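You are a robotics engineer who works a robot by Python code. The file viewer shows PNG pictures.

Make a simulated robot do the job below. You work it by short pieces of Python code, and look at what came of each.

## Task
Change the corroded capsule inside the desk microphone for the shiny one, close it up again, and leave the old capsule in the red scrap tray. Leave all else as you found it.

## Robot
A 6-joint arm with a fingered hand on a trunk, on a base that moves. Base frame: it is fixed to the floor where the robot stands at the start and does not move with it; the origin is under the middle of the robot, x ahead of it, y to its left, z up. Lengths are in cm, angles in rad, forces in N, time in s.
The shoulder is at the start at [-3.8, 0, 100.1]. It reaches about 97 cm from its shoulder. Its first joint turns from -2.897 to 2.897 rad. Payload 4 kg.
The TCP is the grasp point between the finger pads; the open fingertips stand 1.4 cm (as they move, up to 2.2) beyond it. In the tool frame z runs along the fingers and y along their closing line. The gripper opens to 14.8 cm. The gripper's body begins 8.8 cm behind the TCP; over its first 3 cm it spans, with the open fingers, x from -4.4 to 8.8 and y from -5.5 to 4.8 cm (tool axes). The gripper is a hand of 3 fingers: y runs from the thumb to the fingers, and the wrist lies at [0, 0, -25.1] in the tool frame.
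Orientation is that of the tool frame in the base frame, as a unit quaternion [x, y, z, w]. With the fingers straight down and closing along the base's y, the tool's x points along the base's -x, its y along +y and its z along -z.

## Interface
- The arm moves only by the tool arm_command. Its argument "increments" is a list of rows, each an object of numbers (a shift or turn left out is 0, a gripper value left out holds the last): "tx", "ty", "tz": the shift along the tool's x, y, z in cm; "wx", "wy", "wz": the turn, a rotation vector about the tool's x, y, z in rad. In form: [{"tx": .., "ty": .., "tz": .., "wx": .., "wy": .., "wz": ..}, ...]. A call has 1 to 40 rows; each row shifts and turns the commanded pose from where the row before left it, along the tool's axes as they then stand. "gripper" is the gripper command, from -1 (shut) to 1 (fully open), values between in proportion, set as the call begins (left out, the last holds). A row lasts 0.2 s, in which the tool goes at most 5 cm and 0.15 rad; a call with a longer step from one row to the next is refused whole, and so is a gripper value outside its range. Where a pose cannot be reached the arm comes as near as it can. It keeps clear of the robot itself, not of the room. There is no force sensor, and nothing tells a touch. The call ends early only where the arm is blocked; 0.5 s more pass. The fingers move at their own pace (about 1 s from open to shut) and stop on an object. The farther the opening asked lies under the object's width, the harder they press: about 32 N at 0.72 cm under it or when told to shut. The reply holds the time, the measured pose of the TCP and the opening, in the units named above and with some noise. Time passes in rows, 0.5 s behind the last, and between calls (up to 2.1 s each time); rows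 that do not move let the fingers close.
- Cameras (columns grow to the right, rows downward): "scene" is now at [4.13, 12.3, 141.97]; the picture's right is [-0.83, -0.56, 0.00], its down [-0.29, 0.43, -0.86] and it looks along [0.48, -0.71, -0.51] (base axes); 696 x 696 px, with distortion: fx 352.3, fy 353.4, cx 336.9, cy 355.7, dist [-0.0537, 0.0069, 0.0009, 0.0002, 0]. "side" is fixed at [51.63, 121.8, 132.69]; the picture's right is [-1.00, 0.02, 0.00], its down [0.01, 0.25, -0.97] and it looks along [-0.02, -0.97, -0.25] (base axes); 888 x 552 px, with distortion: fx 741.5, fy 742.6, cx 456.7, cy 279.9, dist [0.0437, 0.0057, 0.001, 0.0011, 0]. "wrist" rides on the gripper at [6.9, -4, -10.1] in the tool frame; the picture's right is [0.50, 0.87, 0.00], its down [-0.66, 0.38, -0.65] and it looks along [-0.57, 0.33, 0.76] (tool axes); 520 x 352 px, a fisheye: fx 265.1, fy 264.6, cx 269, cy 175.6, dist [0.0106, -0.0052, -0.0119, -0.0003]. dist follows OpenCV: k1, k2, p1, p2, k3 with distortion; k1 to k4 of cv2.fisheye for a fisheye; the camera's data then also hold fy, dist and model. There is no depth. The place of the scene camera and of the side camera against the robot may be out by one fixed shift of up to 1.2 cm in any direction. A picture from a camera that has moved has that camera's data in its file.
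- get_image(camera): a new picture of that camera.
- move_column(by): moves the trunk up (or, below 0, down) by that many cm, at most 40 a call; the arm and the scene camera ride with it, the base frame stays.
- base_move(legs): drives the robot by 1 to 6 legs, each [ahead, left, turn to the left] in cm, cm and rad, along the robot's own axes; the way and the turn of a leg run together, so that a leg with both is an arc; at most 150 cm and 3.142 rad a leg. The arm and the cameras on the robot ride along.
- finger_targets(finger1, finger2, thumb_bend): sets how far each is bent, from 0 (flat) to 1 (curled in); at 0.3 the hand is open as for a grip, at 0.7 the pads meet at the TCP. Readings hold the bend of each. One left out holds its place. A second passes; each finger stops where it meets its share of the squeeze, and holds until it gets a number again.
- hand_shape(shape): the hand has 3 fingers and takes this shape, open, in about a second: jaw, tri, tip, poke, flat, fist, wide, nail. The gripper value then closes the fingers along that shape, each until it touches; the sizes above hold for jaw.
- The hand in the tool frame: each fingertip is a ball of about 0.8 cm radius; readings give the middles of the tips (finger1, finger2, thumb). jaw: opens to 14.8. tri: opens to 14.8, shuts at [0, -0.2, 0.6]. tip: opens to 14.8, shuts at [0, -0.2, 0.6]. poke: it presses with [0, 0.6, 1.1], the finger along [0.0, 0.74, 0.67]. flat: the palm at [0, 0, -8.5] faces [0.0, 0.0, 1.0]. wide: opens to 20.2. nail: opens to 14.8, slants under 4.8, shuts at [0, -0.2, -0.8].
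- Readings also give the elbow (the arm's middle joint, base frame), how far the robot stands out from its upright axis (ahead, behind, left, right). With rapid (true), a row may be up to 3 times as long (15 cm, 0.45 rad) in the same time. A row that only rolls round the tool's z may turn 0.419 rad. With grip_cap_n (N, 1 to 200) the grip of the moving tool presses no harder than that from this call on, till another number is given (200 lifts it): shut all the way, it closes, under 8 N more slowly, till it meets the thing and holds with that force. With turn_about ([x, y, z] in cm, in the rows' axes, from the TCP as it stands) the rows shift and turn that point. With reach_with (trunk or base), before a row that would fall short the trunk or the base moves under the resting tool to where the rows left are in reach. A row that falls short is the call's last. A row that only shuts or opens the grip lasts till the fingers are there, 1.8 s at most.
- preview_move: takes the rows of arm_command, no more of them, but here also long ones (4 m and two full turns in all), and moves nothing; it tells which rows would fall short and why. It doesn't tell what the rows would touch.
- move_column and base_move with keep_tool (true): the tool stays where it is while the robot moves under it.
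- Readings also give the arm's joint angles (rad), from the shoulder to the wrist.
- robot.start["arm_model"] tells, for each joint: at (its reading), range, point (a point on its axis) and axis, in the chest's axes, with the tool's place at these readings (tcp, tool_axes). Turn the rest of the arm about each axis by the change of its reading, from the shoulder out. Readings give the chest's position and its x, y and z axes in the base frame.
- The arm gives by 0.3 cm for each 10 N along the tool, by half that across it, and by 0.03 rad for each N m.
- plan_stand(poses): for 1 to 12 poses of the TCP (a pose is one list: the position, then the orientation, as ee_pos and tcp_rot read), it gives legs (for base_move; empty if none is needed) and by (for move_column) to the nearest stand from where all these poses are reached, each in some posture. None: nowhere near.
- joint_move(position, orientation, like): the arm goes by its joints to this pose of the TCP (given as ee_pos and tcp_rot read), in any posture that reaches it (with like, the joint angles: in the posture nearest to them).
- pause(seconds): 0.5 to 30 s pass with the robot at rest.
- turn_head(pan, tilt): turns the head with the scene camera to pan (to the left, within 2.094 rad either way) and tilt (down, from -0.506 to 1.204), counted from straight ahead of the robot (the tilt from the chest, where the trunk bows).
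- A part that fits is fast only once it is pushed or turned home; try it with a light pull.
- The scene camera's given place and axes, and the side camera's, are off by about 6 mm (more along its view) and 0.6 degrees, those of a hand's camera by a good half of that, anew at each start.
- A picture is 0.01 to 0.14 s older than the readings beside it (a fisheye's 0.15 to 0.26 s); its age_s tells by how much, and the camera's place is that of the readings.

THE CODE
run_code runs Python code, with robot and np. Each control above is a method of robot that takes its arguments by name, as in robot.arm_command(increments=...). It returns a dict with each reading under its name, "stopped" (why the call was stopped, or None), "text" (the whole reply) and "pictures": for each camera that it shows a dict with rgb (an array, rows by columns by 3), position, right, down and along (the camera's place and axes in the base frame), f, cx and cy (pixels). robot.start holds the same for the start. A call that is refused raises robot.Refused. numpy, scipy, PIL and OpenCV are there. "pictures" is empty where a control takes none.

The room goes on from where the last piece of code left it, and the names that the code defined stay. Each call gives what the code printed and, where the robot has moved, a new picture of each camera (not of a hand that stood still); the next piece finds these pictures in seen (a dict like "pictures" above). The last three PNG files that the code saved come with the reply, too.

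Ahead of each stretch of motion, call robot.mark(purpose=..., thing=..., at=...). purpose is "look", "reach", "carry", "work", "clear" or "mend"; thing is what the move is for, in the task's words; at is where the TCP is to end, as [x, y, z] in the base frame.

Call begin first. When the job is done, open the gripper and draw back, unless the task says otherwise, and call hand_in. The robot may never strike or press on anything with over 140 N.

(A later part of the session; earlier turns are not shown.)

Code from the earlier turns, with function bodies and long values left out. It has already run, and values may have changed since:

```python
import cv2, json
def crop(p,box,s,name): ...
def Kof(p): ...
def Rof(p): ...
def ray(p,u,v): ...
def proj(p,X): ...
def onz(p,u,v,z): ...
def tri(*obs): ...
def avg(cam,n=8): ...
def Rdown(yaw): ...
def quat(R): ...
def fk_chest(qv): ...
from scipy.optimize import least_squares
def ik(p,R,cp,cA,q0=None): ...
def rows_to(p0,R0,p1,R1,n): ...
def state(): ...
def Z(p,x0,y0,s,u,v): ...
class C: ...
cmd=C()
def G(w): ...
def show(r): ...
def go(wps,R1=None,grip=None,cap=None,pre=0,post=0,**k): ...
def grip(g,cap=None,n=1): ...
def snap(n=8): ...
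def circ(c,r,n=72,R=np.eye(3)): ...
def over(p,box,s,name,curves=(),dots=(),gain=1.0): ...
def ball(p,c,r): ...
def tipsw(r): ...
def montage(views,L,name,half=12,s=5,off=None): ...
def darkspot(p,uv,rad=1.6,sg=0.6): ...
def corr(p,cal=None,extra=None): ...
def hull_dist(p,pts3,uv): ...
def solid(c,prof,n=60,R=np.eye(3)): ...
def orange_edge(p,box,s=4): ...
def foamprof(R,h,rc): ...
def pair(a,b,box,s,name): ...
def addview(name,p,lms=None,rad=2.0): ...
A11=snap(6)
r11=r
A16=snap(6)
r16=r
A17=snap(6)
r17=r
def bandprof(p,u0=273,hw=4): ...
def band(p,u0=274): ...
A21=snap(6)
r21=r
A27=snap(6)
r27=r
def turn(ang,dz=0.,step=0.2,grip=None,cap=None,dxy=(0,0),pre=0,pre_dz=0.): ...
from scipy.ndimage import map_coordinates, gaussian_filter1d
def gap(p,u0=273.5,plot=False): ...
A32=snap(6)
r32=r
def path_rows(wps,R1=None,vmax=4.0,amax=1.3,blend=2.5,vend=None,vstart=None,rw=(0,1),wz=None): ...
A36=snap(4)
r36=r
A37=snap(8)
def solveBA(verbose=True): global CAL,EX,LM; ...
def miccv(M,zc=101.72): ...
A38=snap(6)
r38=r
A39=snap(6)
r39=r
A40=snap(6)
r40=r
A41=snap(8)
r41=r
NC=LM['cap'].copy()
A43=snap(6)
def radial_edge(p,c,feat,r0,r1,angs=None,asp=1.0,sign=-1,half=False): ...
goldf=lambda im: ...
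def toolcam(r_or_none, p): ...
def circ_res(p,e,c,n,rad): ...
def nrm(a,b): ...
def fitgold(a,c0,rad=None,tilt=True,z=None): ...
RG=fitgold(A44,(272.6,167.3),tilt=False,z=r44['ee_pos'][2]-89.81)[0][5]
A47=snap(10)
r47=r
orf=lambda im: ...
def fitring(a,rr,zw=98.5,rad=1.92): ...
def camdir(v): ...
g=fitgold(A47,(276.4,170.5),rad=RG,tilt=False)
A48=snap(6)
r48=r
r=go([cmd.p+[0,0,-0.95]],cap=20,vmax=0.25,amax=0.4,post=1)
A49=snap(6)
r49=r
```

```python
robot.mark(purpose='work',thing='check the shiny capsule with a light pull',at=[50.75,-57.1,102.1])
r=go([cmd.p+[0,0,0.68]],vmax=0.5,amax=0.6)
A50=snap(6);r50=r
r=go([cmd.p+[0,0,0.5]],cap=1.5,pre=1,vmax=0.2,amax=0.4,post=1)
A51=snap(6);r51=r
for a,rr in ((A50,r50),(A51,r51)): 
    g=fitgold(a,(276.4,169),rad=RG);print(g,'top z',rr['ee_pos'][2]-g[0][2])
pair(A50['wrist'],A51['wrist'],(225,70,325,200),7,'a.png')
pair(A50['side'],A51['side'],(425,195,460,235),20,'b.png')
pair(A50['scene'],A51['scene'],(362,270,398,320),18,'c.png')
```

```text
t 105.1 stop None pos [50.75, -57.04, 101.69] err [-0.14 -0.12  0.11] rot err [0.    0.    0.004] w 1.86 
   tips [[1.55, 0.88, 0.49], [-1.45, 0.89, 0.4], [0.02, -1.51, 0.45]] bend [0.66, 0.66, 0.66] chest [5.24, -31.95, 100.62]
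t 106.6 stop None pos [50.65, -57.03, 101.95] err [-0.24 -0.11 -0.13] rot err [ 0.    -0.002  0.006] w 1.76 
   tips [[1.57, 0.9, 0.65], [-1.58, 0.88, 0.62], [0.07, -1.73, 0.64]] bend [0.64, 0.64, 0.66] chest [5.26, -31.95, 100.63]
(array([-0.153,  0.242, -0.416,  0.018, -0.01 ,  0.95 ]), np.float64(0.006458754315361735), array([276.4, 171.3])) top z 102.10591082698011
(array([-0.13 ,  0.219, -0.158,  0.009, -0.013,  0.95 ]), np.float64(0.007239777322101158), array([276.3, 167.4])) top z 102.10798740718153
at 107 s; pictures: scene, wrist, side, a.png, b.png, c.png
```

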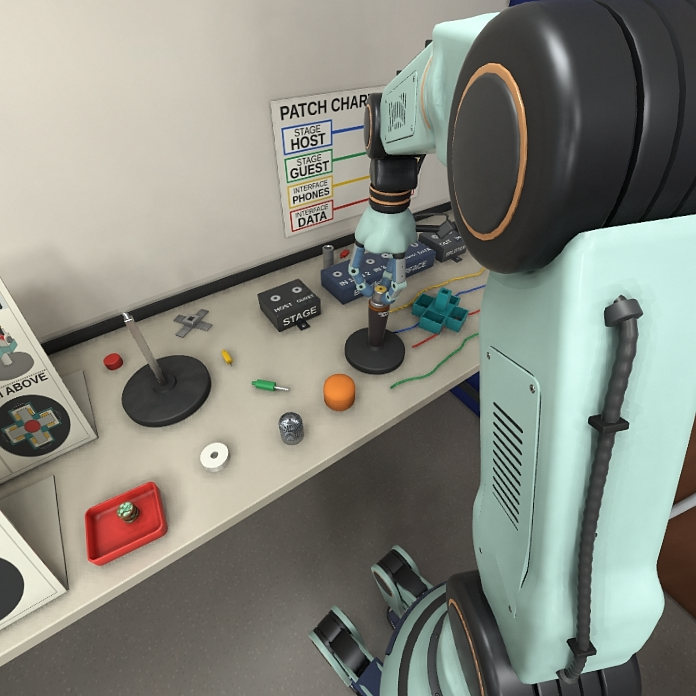

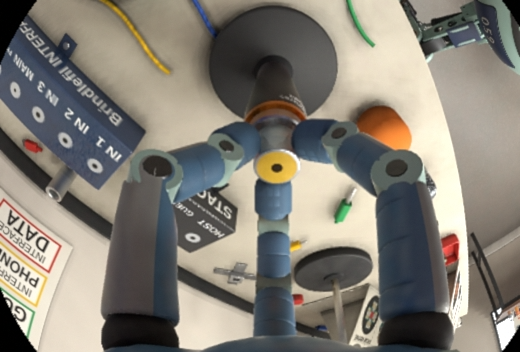

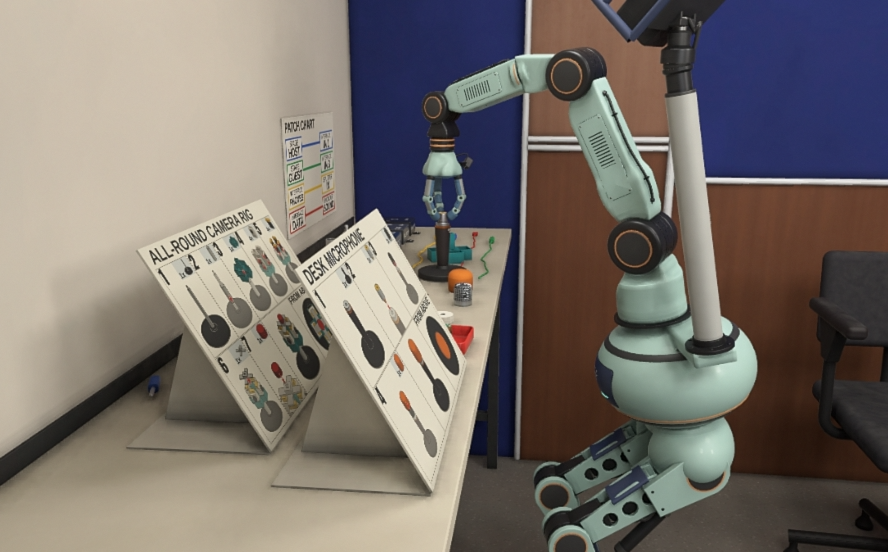

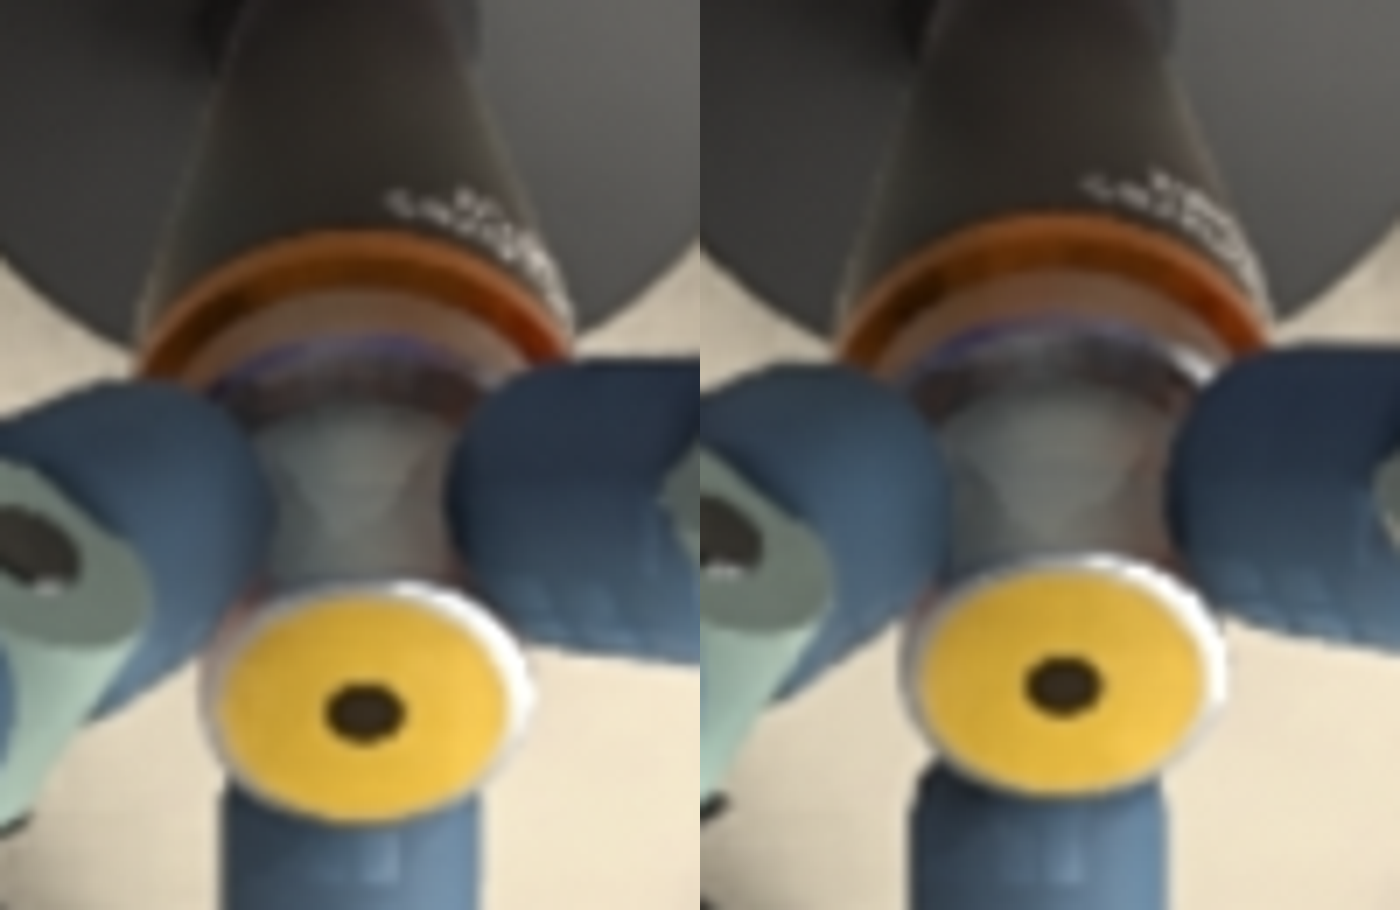

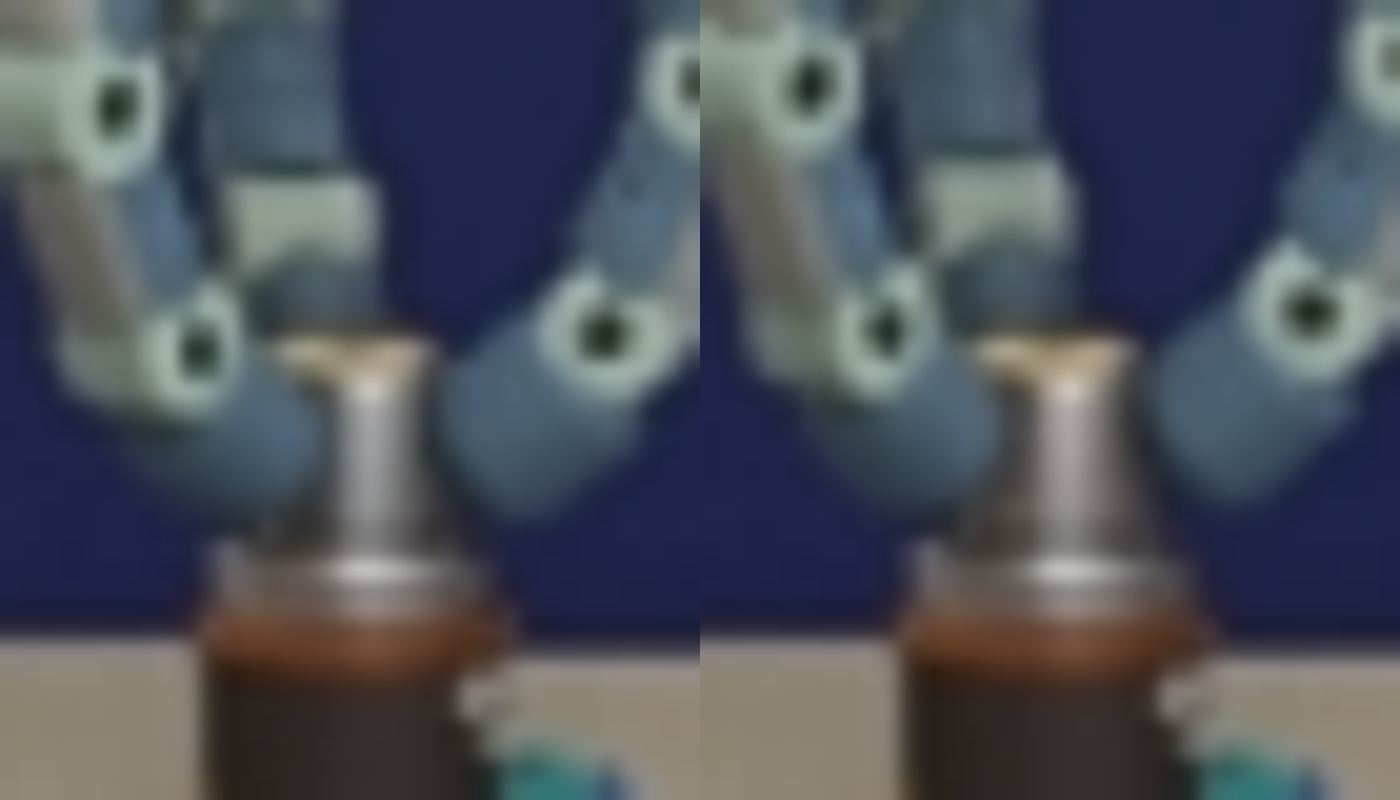

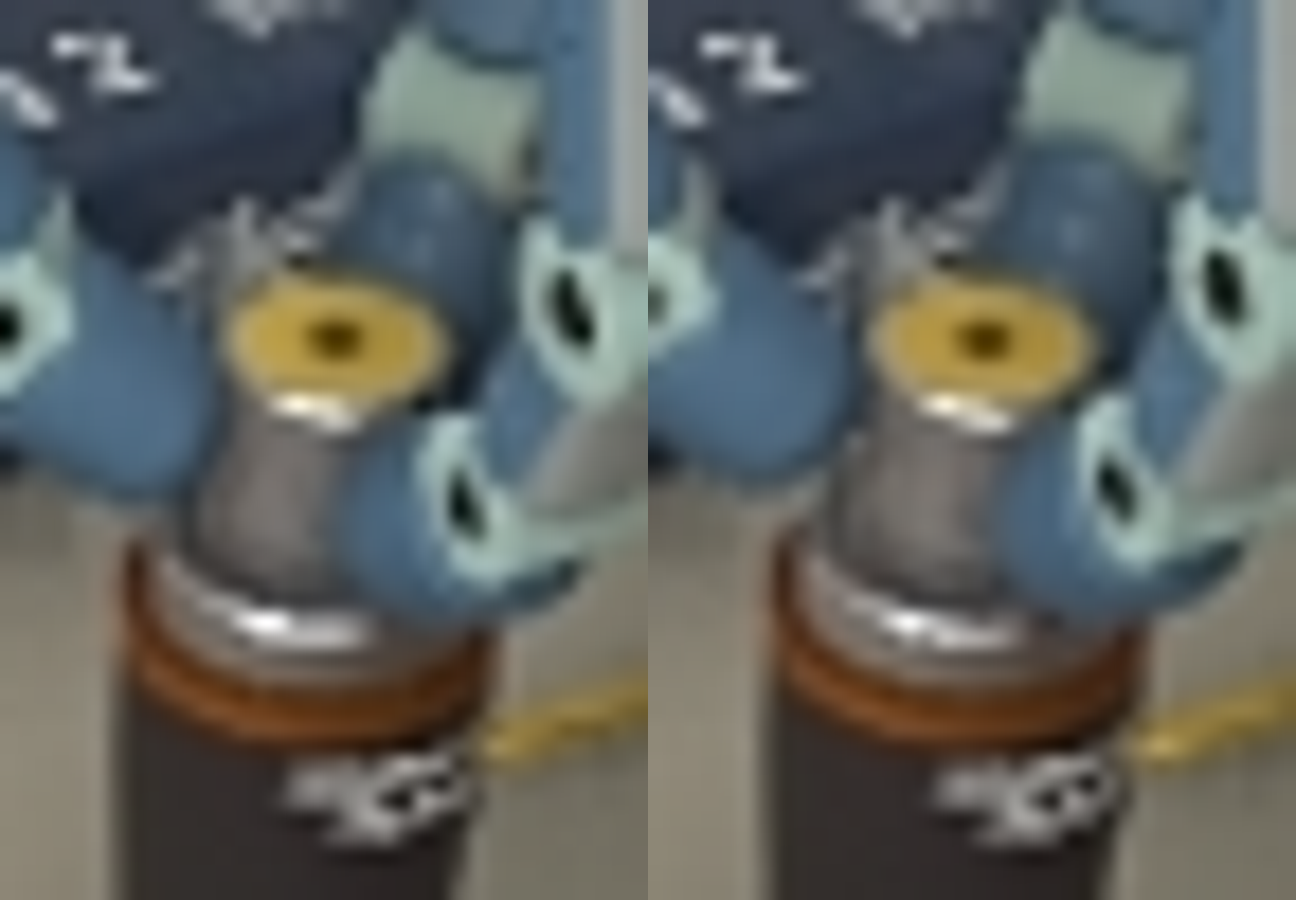

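```python
robot.mark(purpose='clear',thing='shiny capsule',at=[50.75,-57.1,105.5])
RS=Rdown(np.radians(221.0))
GQ=np.array([46.37,-32.68])
rows_=None
r=grip(G(5.6),cap=20)
robot.mark(purpose='reach',thing='grille',at=[*GQ,88.6])
r=go([[*cmd.p[:2],106.3],[49.3,-48,105.5],[GQ[0]+.17,GQ[1]+.13,98.0],[GQ[0]+.17,GQ[1]+.13,93.0]],RS,vmax=3.6,amax=1.0,blend=3,rw=(0.15,0.85),post=1)
A52=snap(8);r52=r
over(A52['wrist'],(200,50,350,200),6,'a.png')
pair(A37['scene'],A52['scene'],(362,275,398,320),18,'b.png')
pair(A37['side'],A52['side'],(425,200,460,240),20,'c.png')
```

```text
t 107.7 stop None pos [50.73, -56.94, 102.07] err [-0.16 -0.02 -0.01] rot err [ 0.    -0.002  0.006] w 5.59 
   tips [[3.1, 1.87, 0.63], [-3.11, 1.77, 0.62], [-0.05, -3.67, 0.56]] bend [0.55, 0.55, 0.55] chest [5.27, -31.93, 100.63]
t 111.0 stop None pos [46.45, -32.49, 93.18] err [-0.09  0.06  0.18] rot err [ 0.003 -0.001 -0.001] w 5.6 
   tips [[3.1, 1.87, 0.63], [-3.11, 1.77, 0.62], [-0.05, -3.67, 0.56]] bend [0.55, 0.55, 0.55] chest [5.27, -31.93, 100.63]
at 111 s; pictures: scene, wrist, side, a.png, b.png, c.png
```

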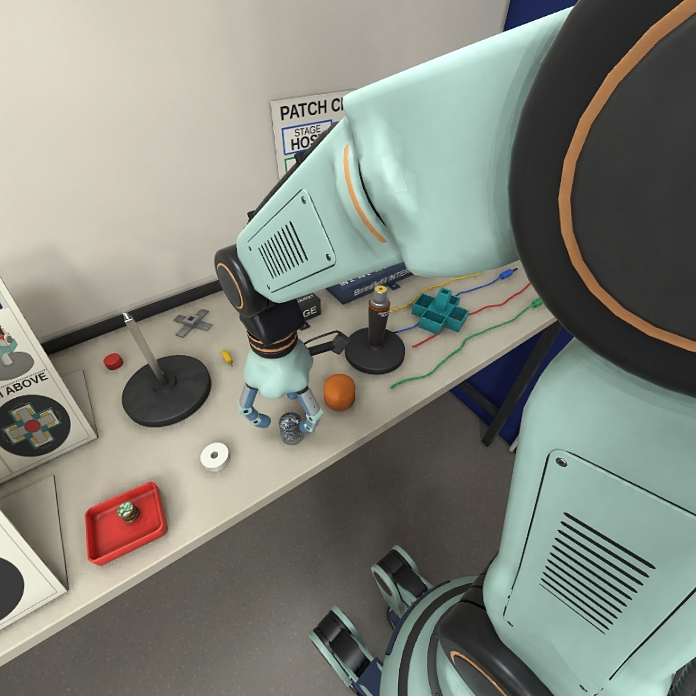

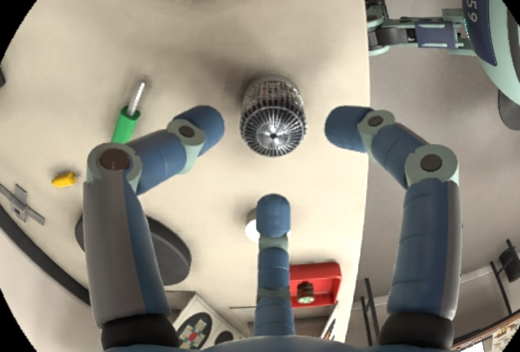

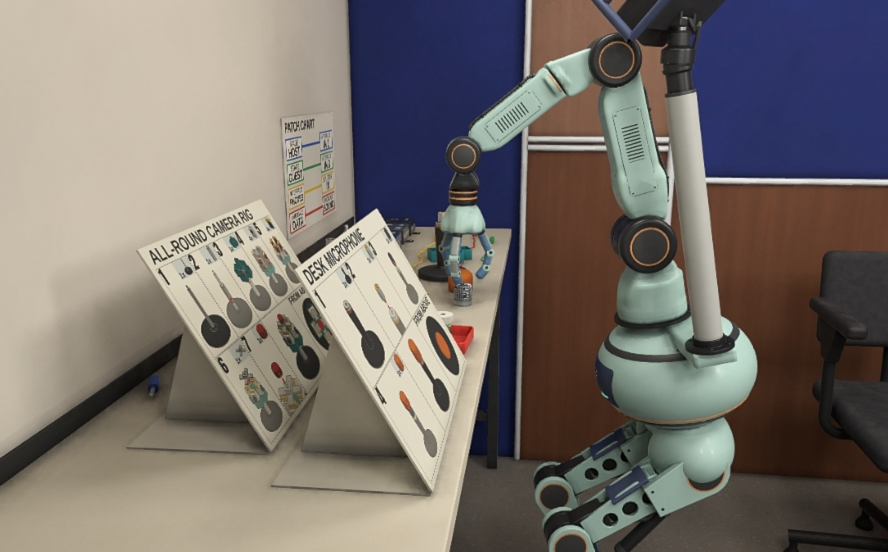

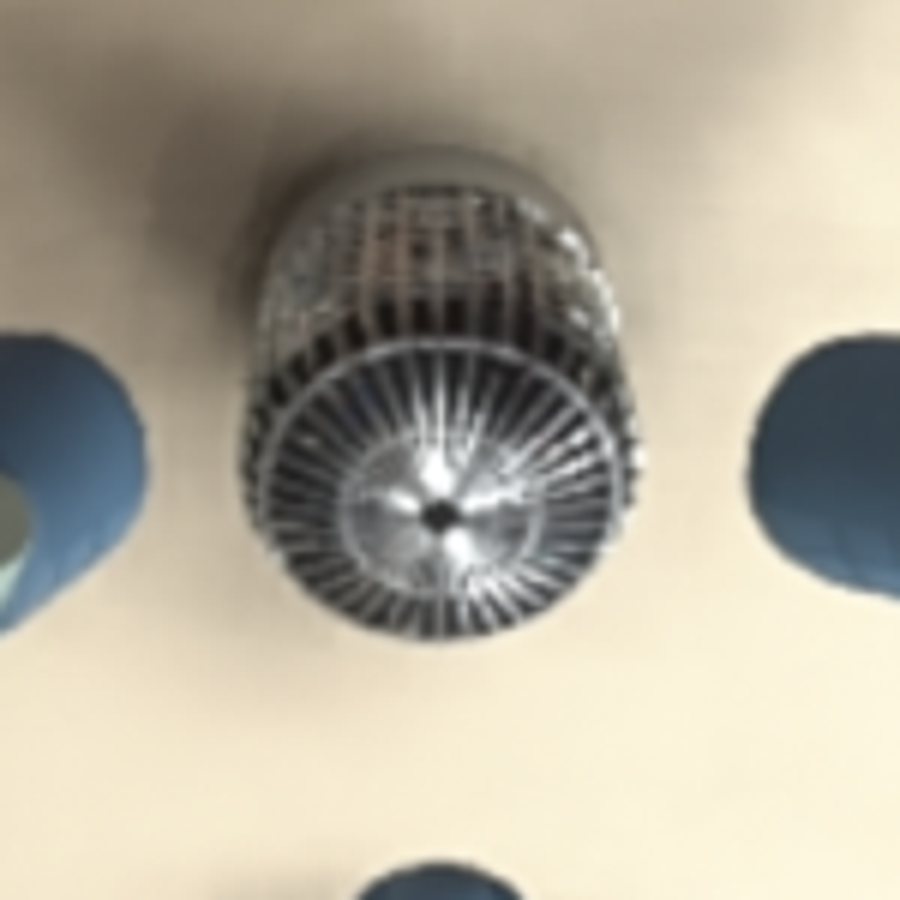

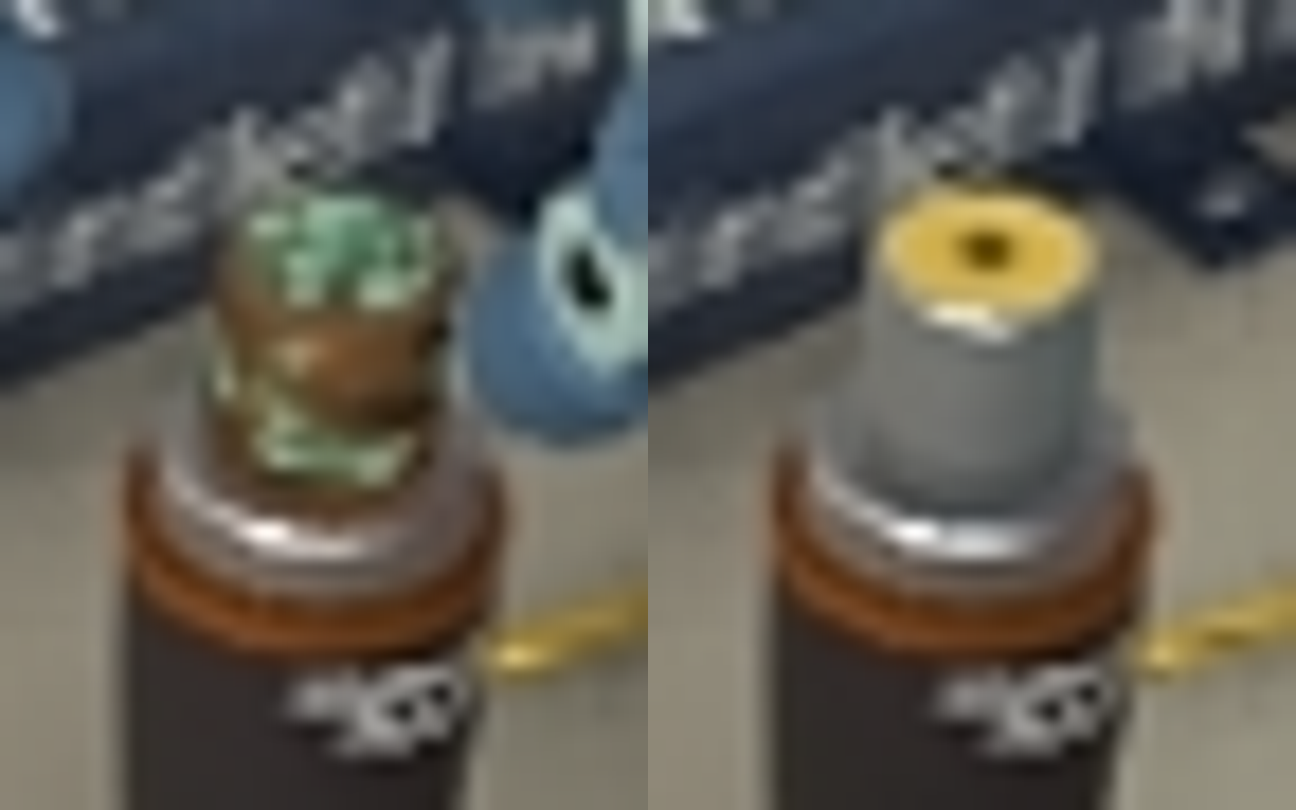

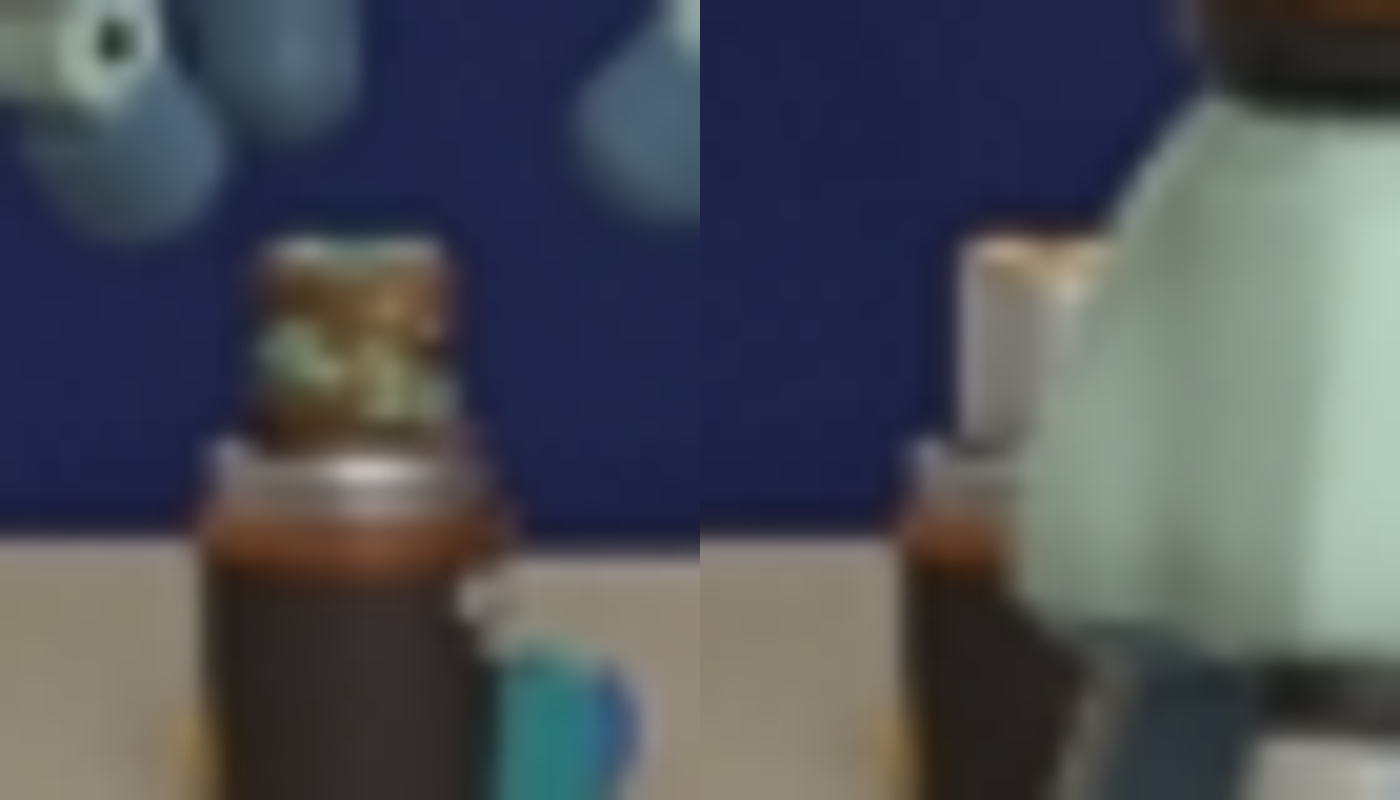

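```python
def zon(p,uv,xy):
    o,d=ray(p,*uv);t=((np.array(xy)-o[:2])@d[:2])/(d[:2]@d[:2]);return o+t*d
def blob(p,uv,rad):
    g=p['rgb'].astype(float)@[.3,.59,.11];c=np.array(uv,float)
    for it in range(6):
        yy,xx=np.mgrid[-rad:rad:.1,-rad:rad:.1];t=map_coordinates(g,[yy+c[1],xx+c[0]],order=3)
        m=np.hypot(xx,yy)<rad;w=np.clip((t[m].min()+np.percentile(t[m],85))/2-t,0,None)*m
        c=c+[(w*xx).sum()/w.sum(),(w*yy).sum()/w.sum()]
    return c
s41,s52=corr(A41['scene']),corr(A52['scene']);s43=corr(A41['scene'])
h=blob(s41,(379.4,298.6),4);d_=blob(s52,(380.1,288.4),2.5)
print('mic hole',h,zon(s41,h,(50.72,-56.87)),'dot',d_,zon(s52,d_,(50.72,-56.87)))
h2=blob(s52,(214,454.5),4.5);d2=blob(s41,(210.3,447.6),3)
print('holder hole',h2,zon(s52,h2,NC[:2]),'dot',d2,zon(s41,d2,NC[:2]))
# wrist: holder top and neck top
w43=corr(A43['wrist']);e=radial_edge(w43,(274,119),lambda im:im.mean(2),26,37,angs=np.radians(np.linspace(-140,-60,21)),asp=.88)
s=least_squares(lambda x:circ_res(w43,e,np.array([50.975,-20.535,x[0]]),nrm(0,0),2.2),[87.6]);print('holder top (r 2.2)',s.x)
w=corr(A52['wrist']);u=darkspot(w,np.array([272.8,135.4]),2,.8);print(u)
for z in (90.8,90.9,91.0,91.1): print(onz(w,*u,z))
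for nm,a,rr,zz in [('A11',A11,r11,103.85),('A16',A16,r16,103.86),('A17',A17,r17,103.86),('A36',A36,r36,91.0)]:
    p=toolcam(None,a['wrist']);c0={'A11':(278.5,196.5),'A16':(275,198.8),'A17':(274.7,197),'A36':(276,200)}[nm];u=darkspot(p,np.array(c0),3,1.0);print(nm,u,rr['ee_pos'],onz(p,*u,rr['ee_pos'][2]-zz))
```

```text
mic hole [379.363 298.951] [ 50.692 -56.894  99.799] dot [380.377 288.405] [ 50.694 -56.892 102.088]
holder hole [213.597 454.998] [ 50.934 -20.577  87.561] dot [210.082 447.533] [ 50.928 -20.655  89.881]
holder top (r 2.2) [87.685]
[272.7 135.6]
[ 46.493 -32.554  90.8  ]
[ 46.474 -32.615  90.9  ]
[ 46.454 -32.676  91.   ]
[ 46.435 -32.736  91.1  ]
A11 [278.2 197.1] [50.65, -57.04, 101.45] [ 0.109  0.113 -2.4  ]
A16 [275. 199.] [50.77, -57.06, 101.32] [ 0.069 -0.02  -2.54 ]
A17 [274.9 197. ] [50.8, -57.05, 101.41] [ 0.089 -0.035 -2.45 ]
A36 [276 200] [46.37, -32.68, 88.53] [-0.023  0.085 -2.47 ]
at 111 s; pictures: none, as the robot has not moved
```

```python
r=go([cmd.p+[0.0,-0.13,-1.0],cmd.p+[0.0,-0.13,88.58-r52['ee_pos'][2]]],vmax=1.8,amax=0.8)
A53=snap(4);r53=r
r=grip(-1,cap=20)
A54=snap(6);r54=r
pair(A53['wrist'],A54['wrist'],(210,85,340,235),5,'a.png')
pair(A16['wrist'],A54['wrist'],(210,85,340,235),5,'b.png')
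```

```text
t 112.3 stop None pos [46.42, -32.82, 88.39] err [-0.12 -0.14 -0.01] rot err [ 0.002  0.001 -0.001] w 5.6 
   tips [[3.1, 1.87, 0.63], [-3.11, 1.77, 0.62], [-0.05, -3.67, 0.56]] bend [0.55, 0.55, 0.55] chest [5.27, -31.93, 100.63]
t 114.0 stop None pos [46.41, -32.82, 88.39] err [-0.13 -0.14 -0.01] rot err [ 0.003 -0.001 -0.001] w 3.31 
   tips [[2.16, 1.15, 0.52], [-2.05, 1.16, 0.63], [0.01, -2.32, 0.49]] bend [0.61, 0.62, 0.61] chest [5.27, -31.93, 100.63]
at 114 s; pictures: scene, wrist, side, a.png, b.png
```

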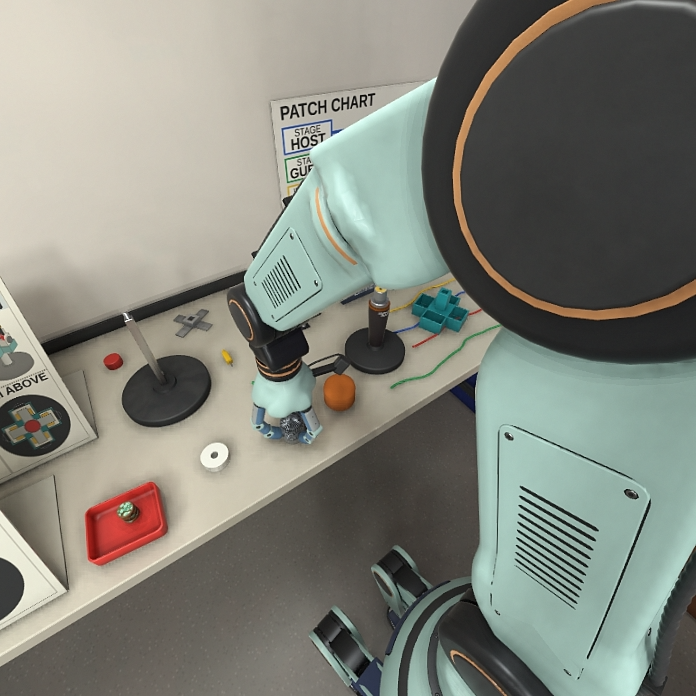

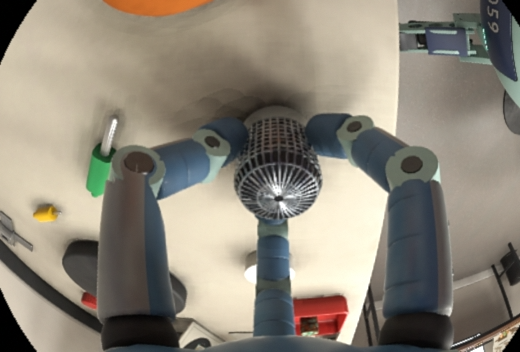

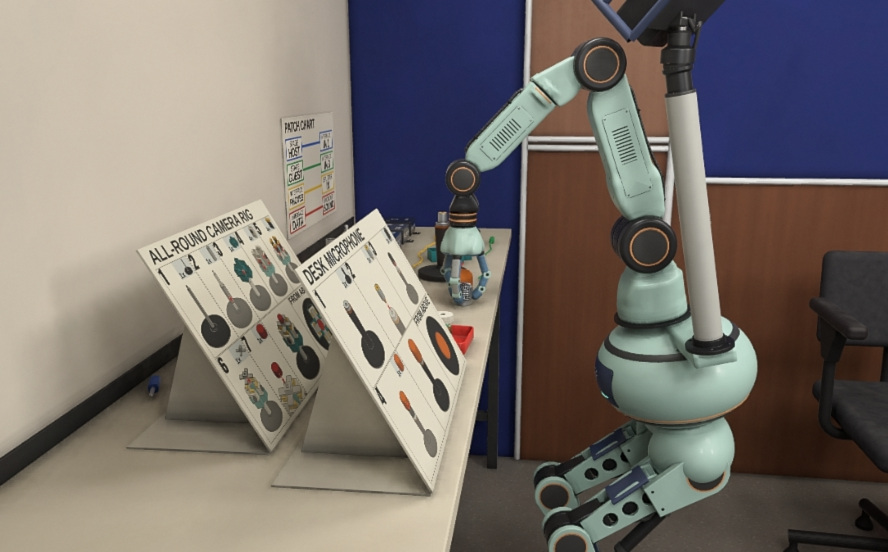

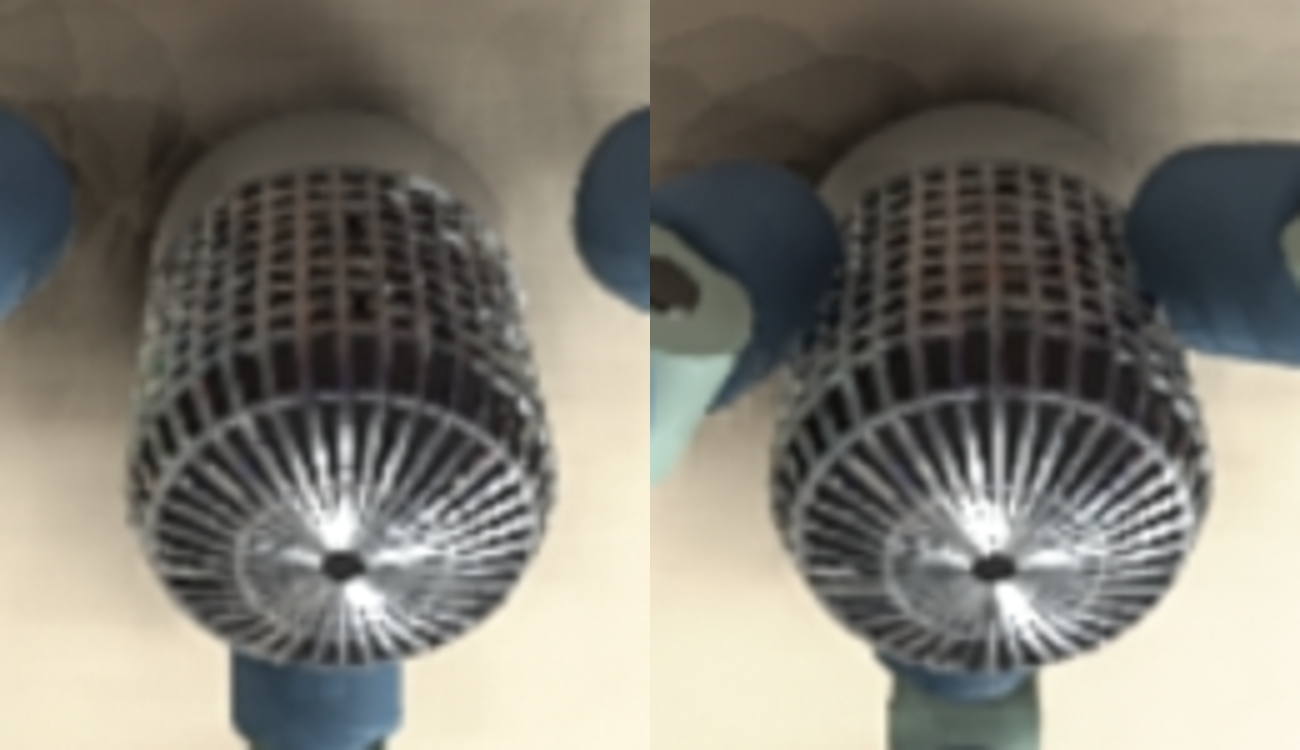

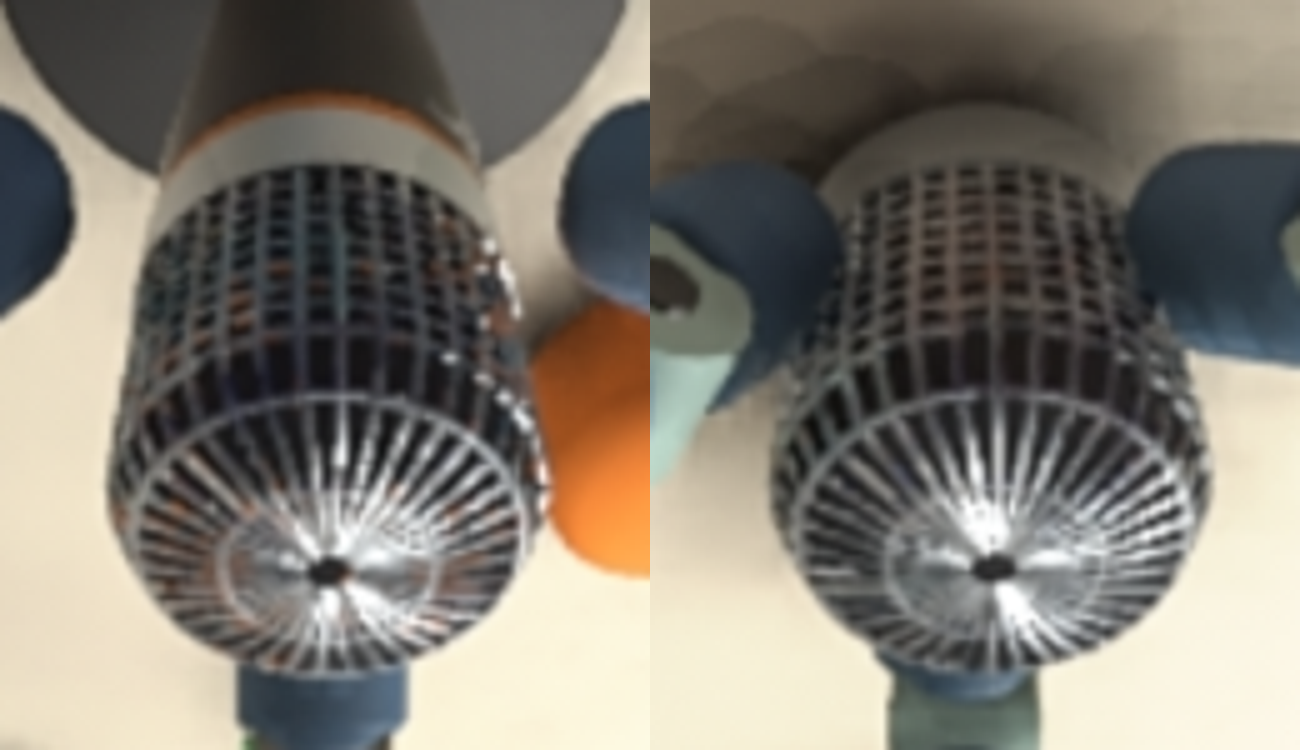

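```python
HG=np.array([50.93,-56.81])
robot.mark(purpose='carry',thing='grille, back onto the microphone',at=[50.8,-56.94,101.7])
r=go([[*cmd.p[:2],98.0],[49.3,-46.5,107.3],[*HG,107.8],[*HG,102.7]],vmax=3.8,amax=1.0,blend=3.0,vend=(2.0,0.9),post=2)
A55=snap(8);r55=r
pair(A27['wrist'],A55['wrist'],(225,75,325,175),7,'a.png')
pair(A27['side'],A55['side'],(422,190,464,240),16,'b.png')
pair(A27['scene'],A55['scene'],(360,265,400,320),16,'c.png')
```

```text
t 117.7 stop None pos [50.6, -56.88, 102.8] err [-0.33 -0.07  0.1 ] rot err [ 0.003 -0.001 -0.001] w 3.35 
   tips [[2.21, 1.33, 0.61], [-2.05, 1.16, 0.63], [0.01, -2.32, 0.49]] bend [0.61, 0.62, 0.61] chest [5.27, -31.93, 100.63]
at 118 s; pictures: scene, wrist, side, a.png, b.png, c.png
```

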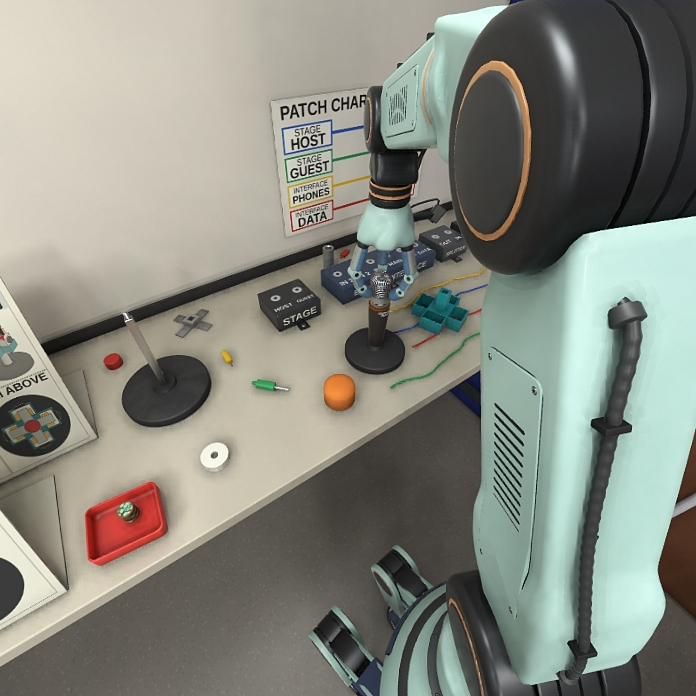

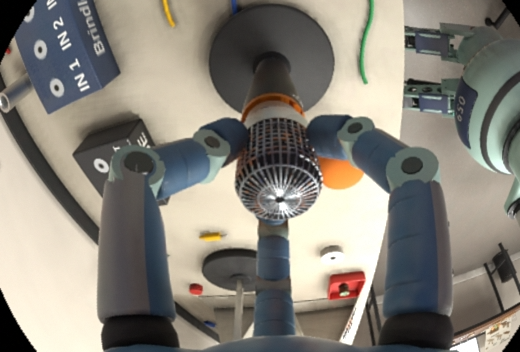

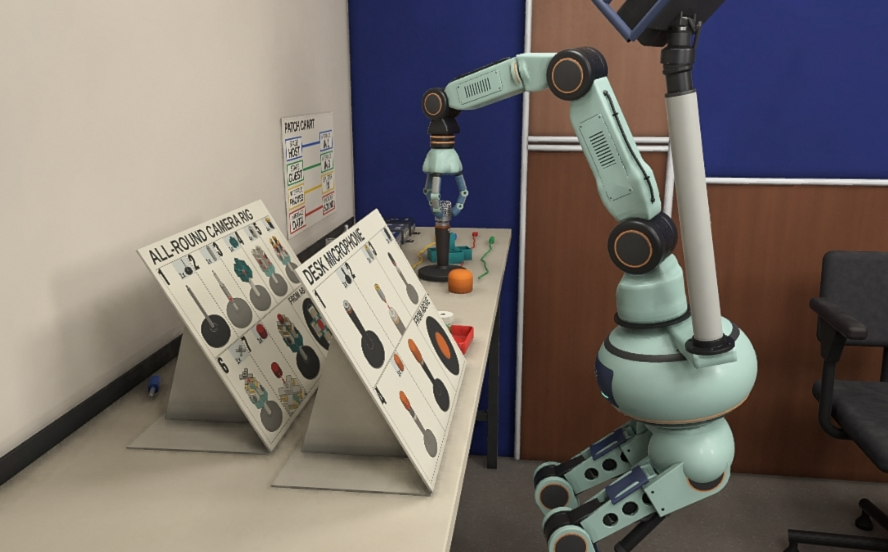

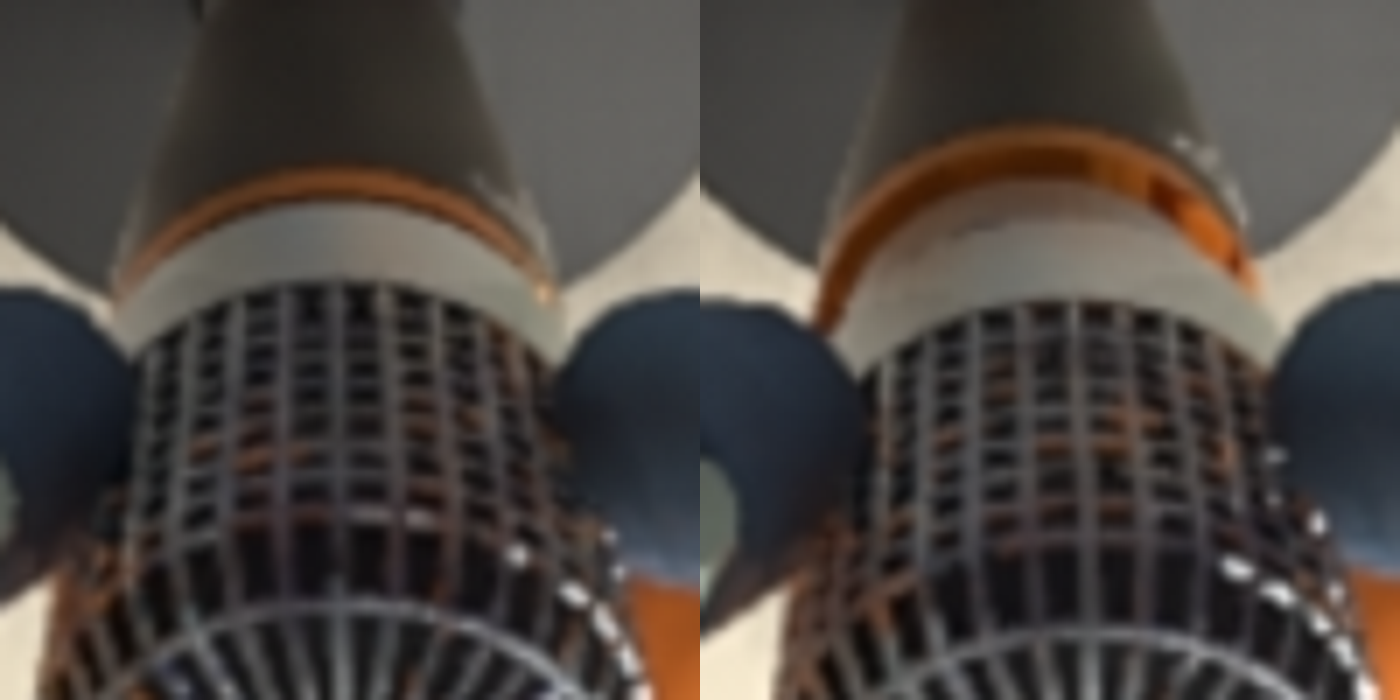

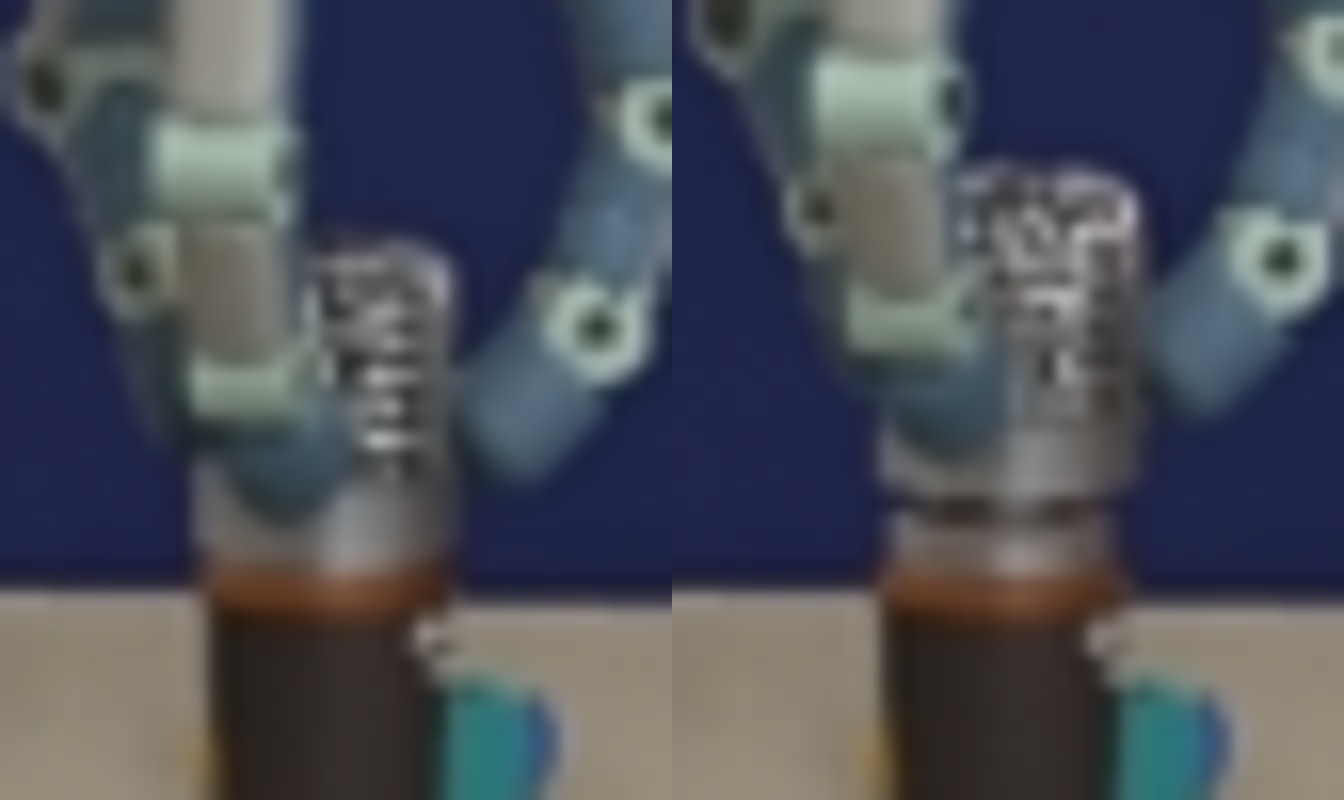

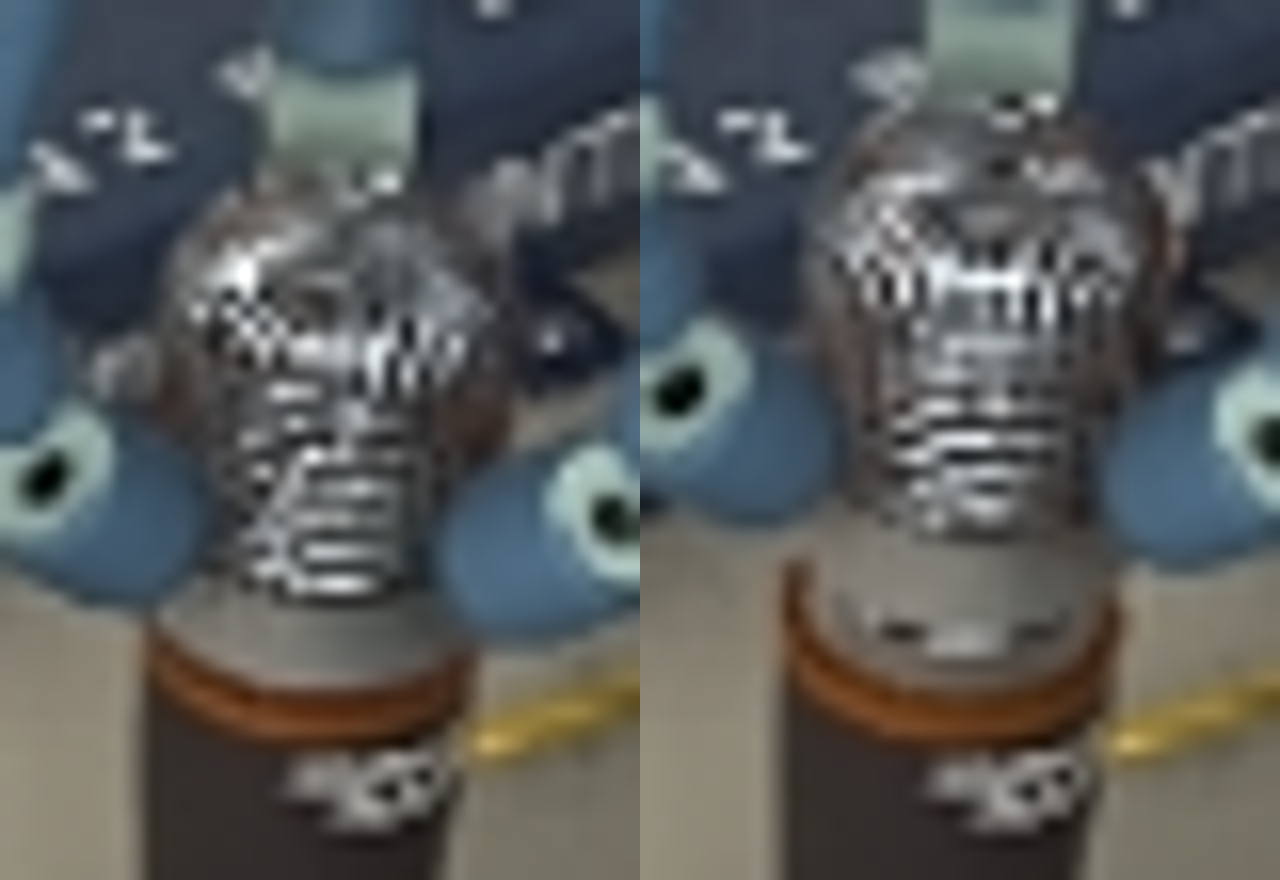

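```python
def fitcollar(a,z,rad=1.95):
    p=toolcam(None,a['wrist'])
    c=np.array([-.1,.1,z]);pr=proj(p,circ(c,rad));cc=pr.mean(0);ru=np.ptp(pr[:,0])/2;asp=np.ptp(pr[:,1])/2/ru
    e=radial_edge(p,cc,lambda im:cv2.GaussianBlur(im.mean(2),(0,0),.7),ru-4.5,ru+4.5,angs=np.radians(np.linspace(-135,-45,61)),asp=asp,sign=1)
    s=least_squares(lambda x:circ_res(p,e,np.array([x[0],x[1],z]),nrm(0,0),rad),[0,0],loss='soft_l1',f_scale=.01)
    return s.x,np.std(s.fun)
for nm,a,rr,up,c0 in [('16',A16,r16,0.01,(275,199)),('21',A21,r21,.11,(273.5,197)),('27',A27,r27,.21,(273,196)),('32',A32,r32,.3,(275,195)),('55',A55,r55,r55['ee_pos'][2]-101.35,(279,199.5))]:
    z=rr['ee_pos'][2]-(100.1+up)
    x,sd=fitring(a,rr);y,sd2=fitcollar(a,z);p=toolcam(None,a['wrist']);u=darkspot(p,np.array(c0),3,1.);t=onz(p,*u,z-3.9)
    print(nm,'ring',camdir(x),round(sd,3),'collar',camdir(y),round(sd2,3),'top',u,camdir(t[:2]),'ring-collar',camdir(x-y))
```

```text
16 ring [0.047 0.1  ] 0.032 collar [0.048 0.145] 0.032 top [275. 199.] [ 0.013 -0.225] ring-collar [-0.001 -0.046]
21 ring [-0.021  0.175] 0.024 collar [-0.022  0.232] 0.012 top [273.3 196.9] [-0.05 -0.05] ring-collar [ 0.001 -0.057]
27 ring [-0.029  0.043] 0.022 collar [-0.036  0.115] 0.016 top [273.1 196.1] [-0.06  -0.147] ring-collar [ 0.007 -0.072]
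32 ring [0.036 0.184] 0.021 collar [0.048 0.276] 0.013 top [275.4 194.4] [ 0.04  -0.006] ring-collar [-0.012 -0.092]
55 ring [-0.035  0.126] 0.012 collar [0.17  0.166] 0.021 top [278.4 199.6] [ 0.152 -0.148] ring-collar [-0.205 -0.04 ]
at 118 s; pictures: none, as the robot has not moved
```

```python
robot.mark(purpose='work',thing='screw the grille on',at=[50.8,-56.94,101.4])
r=go([cmd.p+[0.18,-0.04,-0.2],cmd.p+[0.18,-0.04,-1.3]],vmax=0.35,amax=0.4,blend=.1,post=1)
A56=snap(6);r56=r
print(gap(A56['wrist']))
pair(A32['wrist'],A56['wrist'],(225,75,325,175),7,'a.png')
pair(A32['side'],A56['side'],(422,190,464,240),16,'b.png')
pair(A32['scene'],A56['scene'],(360,265,400,320),16,'c.png')
```

```text
t 119.2 stop None pos [51.03, -57.02, 101.73] err [-0.08 -0.17  0.33] rot err [ 0.001 -0.002 -0.001] w 3.33 
   tips [[2.23, 1.39, 0.38], [-2.01, 1.12, 0.63], [-0.02, -2.22, 0.37]] bend [0.61, 0.62, 0.61] chest [5.2, -31.89, 100.65]
(np.float64(100.4), np.float64(106.6), np.float64(6.2), np.float64(278.0))
at 119 s; pictures: scene, wrist, side, a.png, b.png, c.png
```

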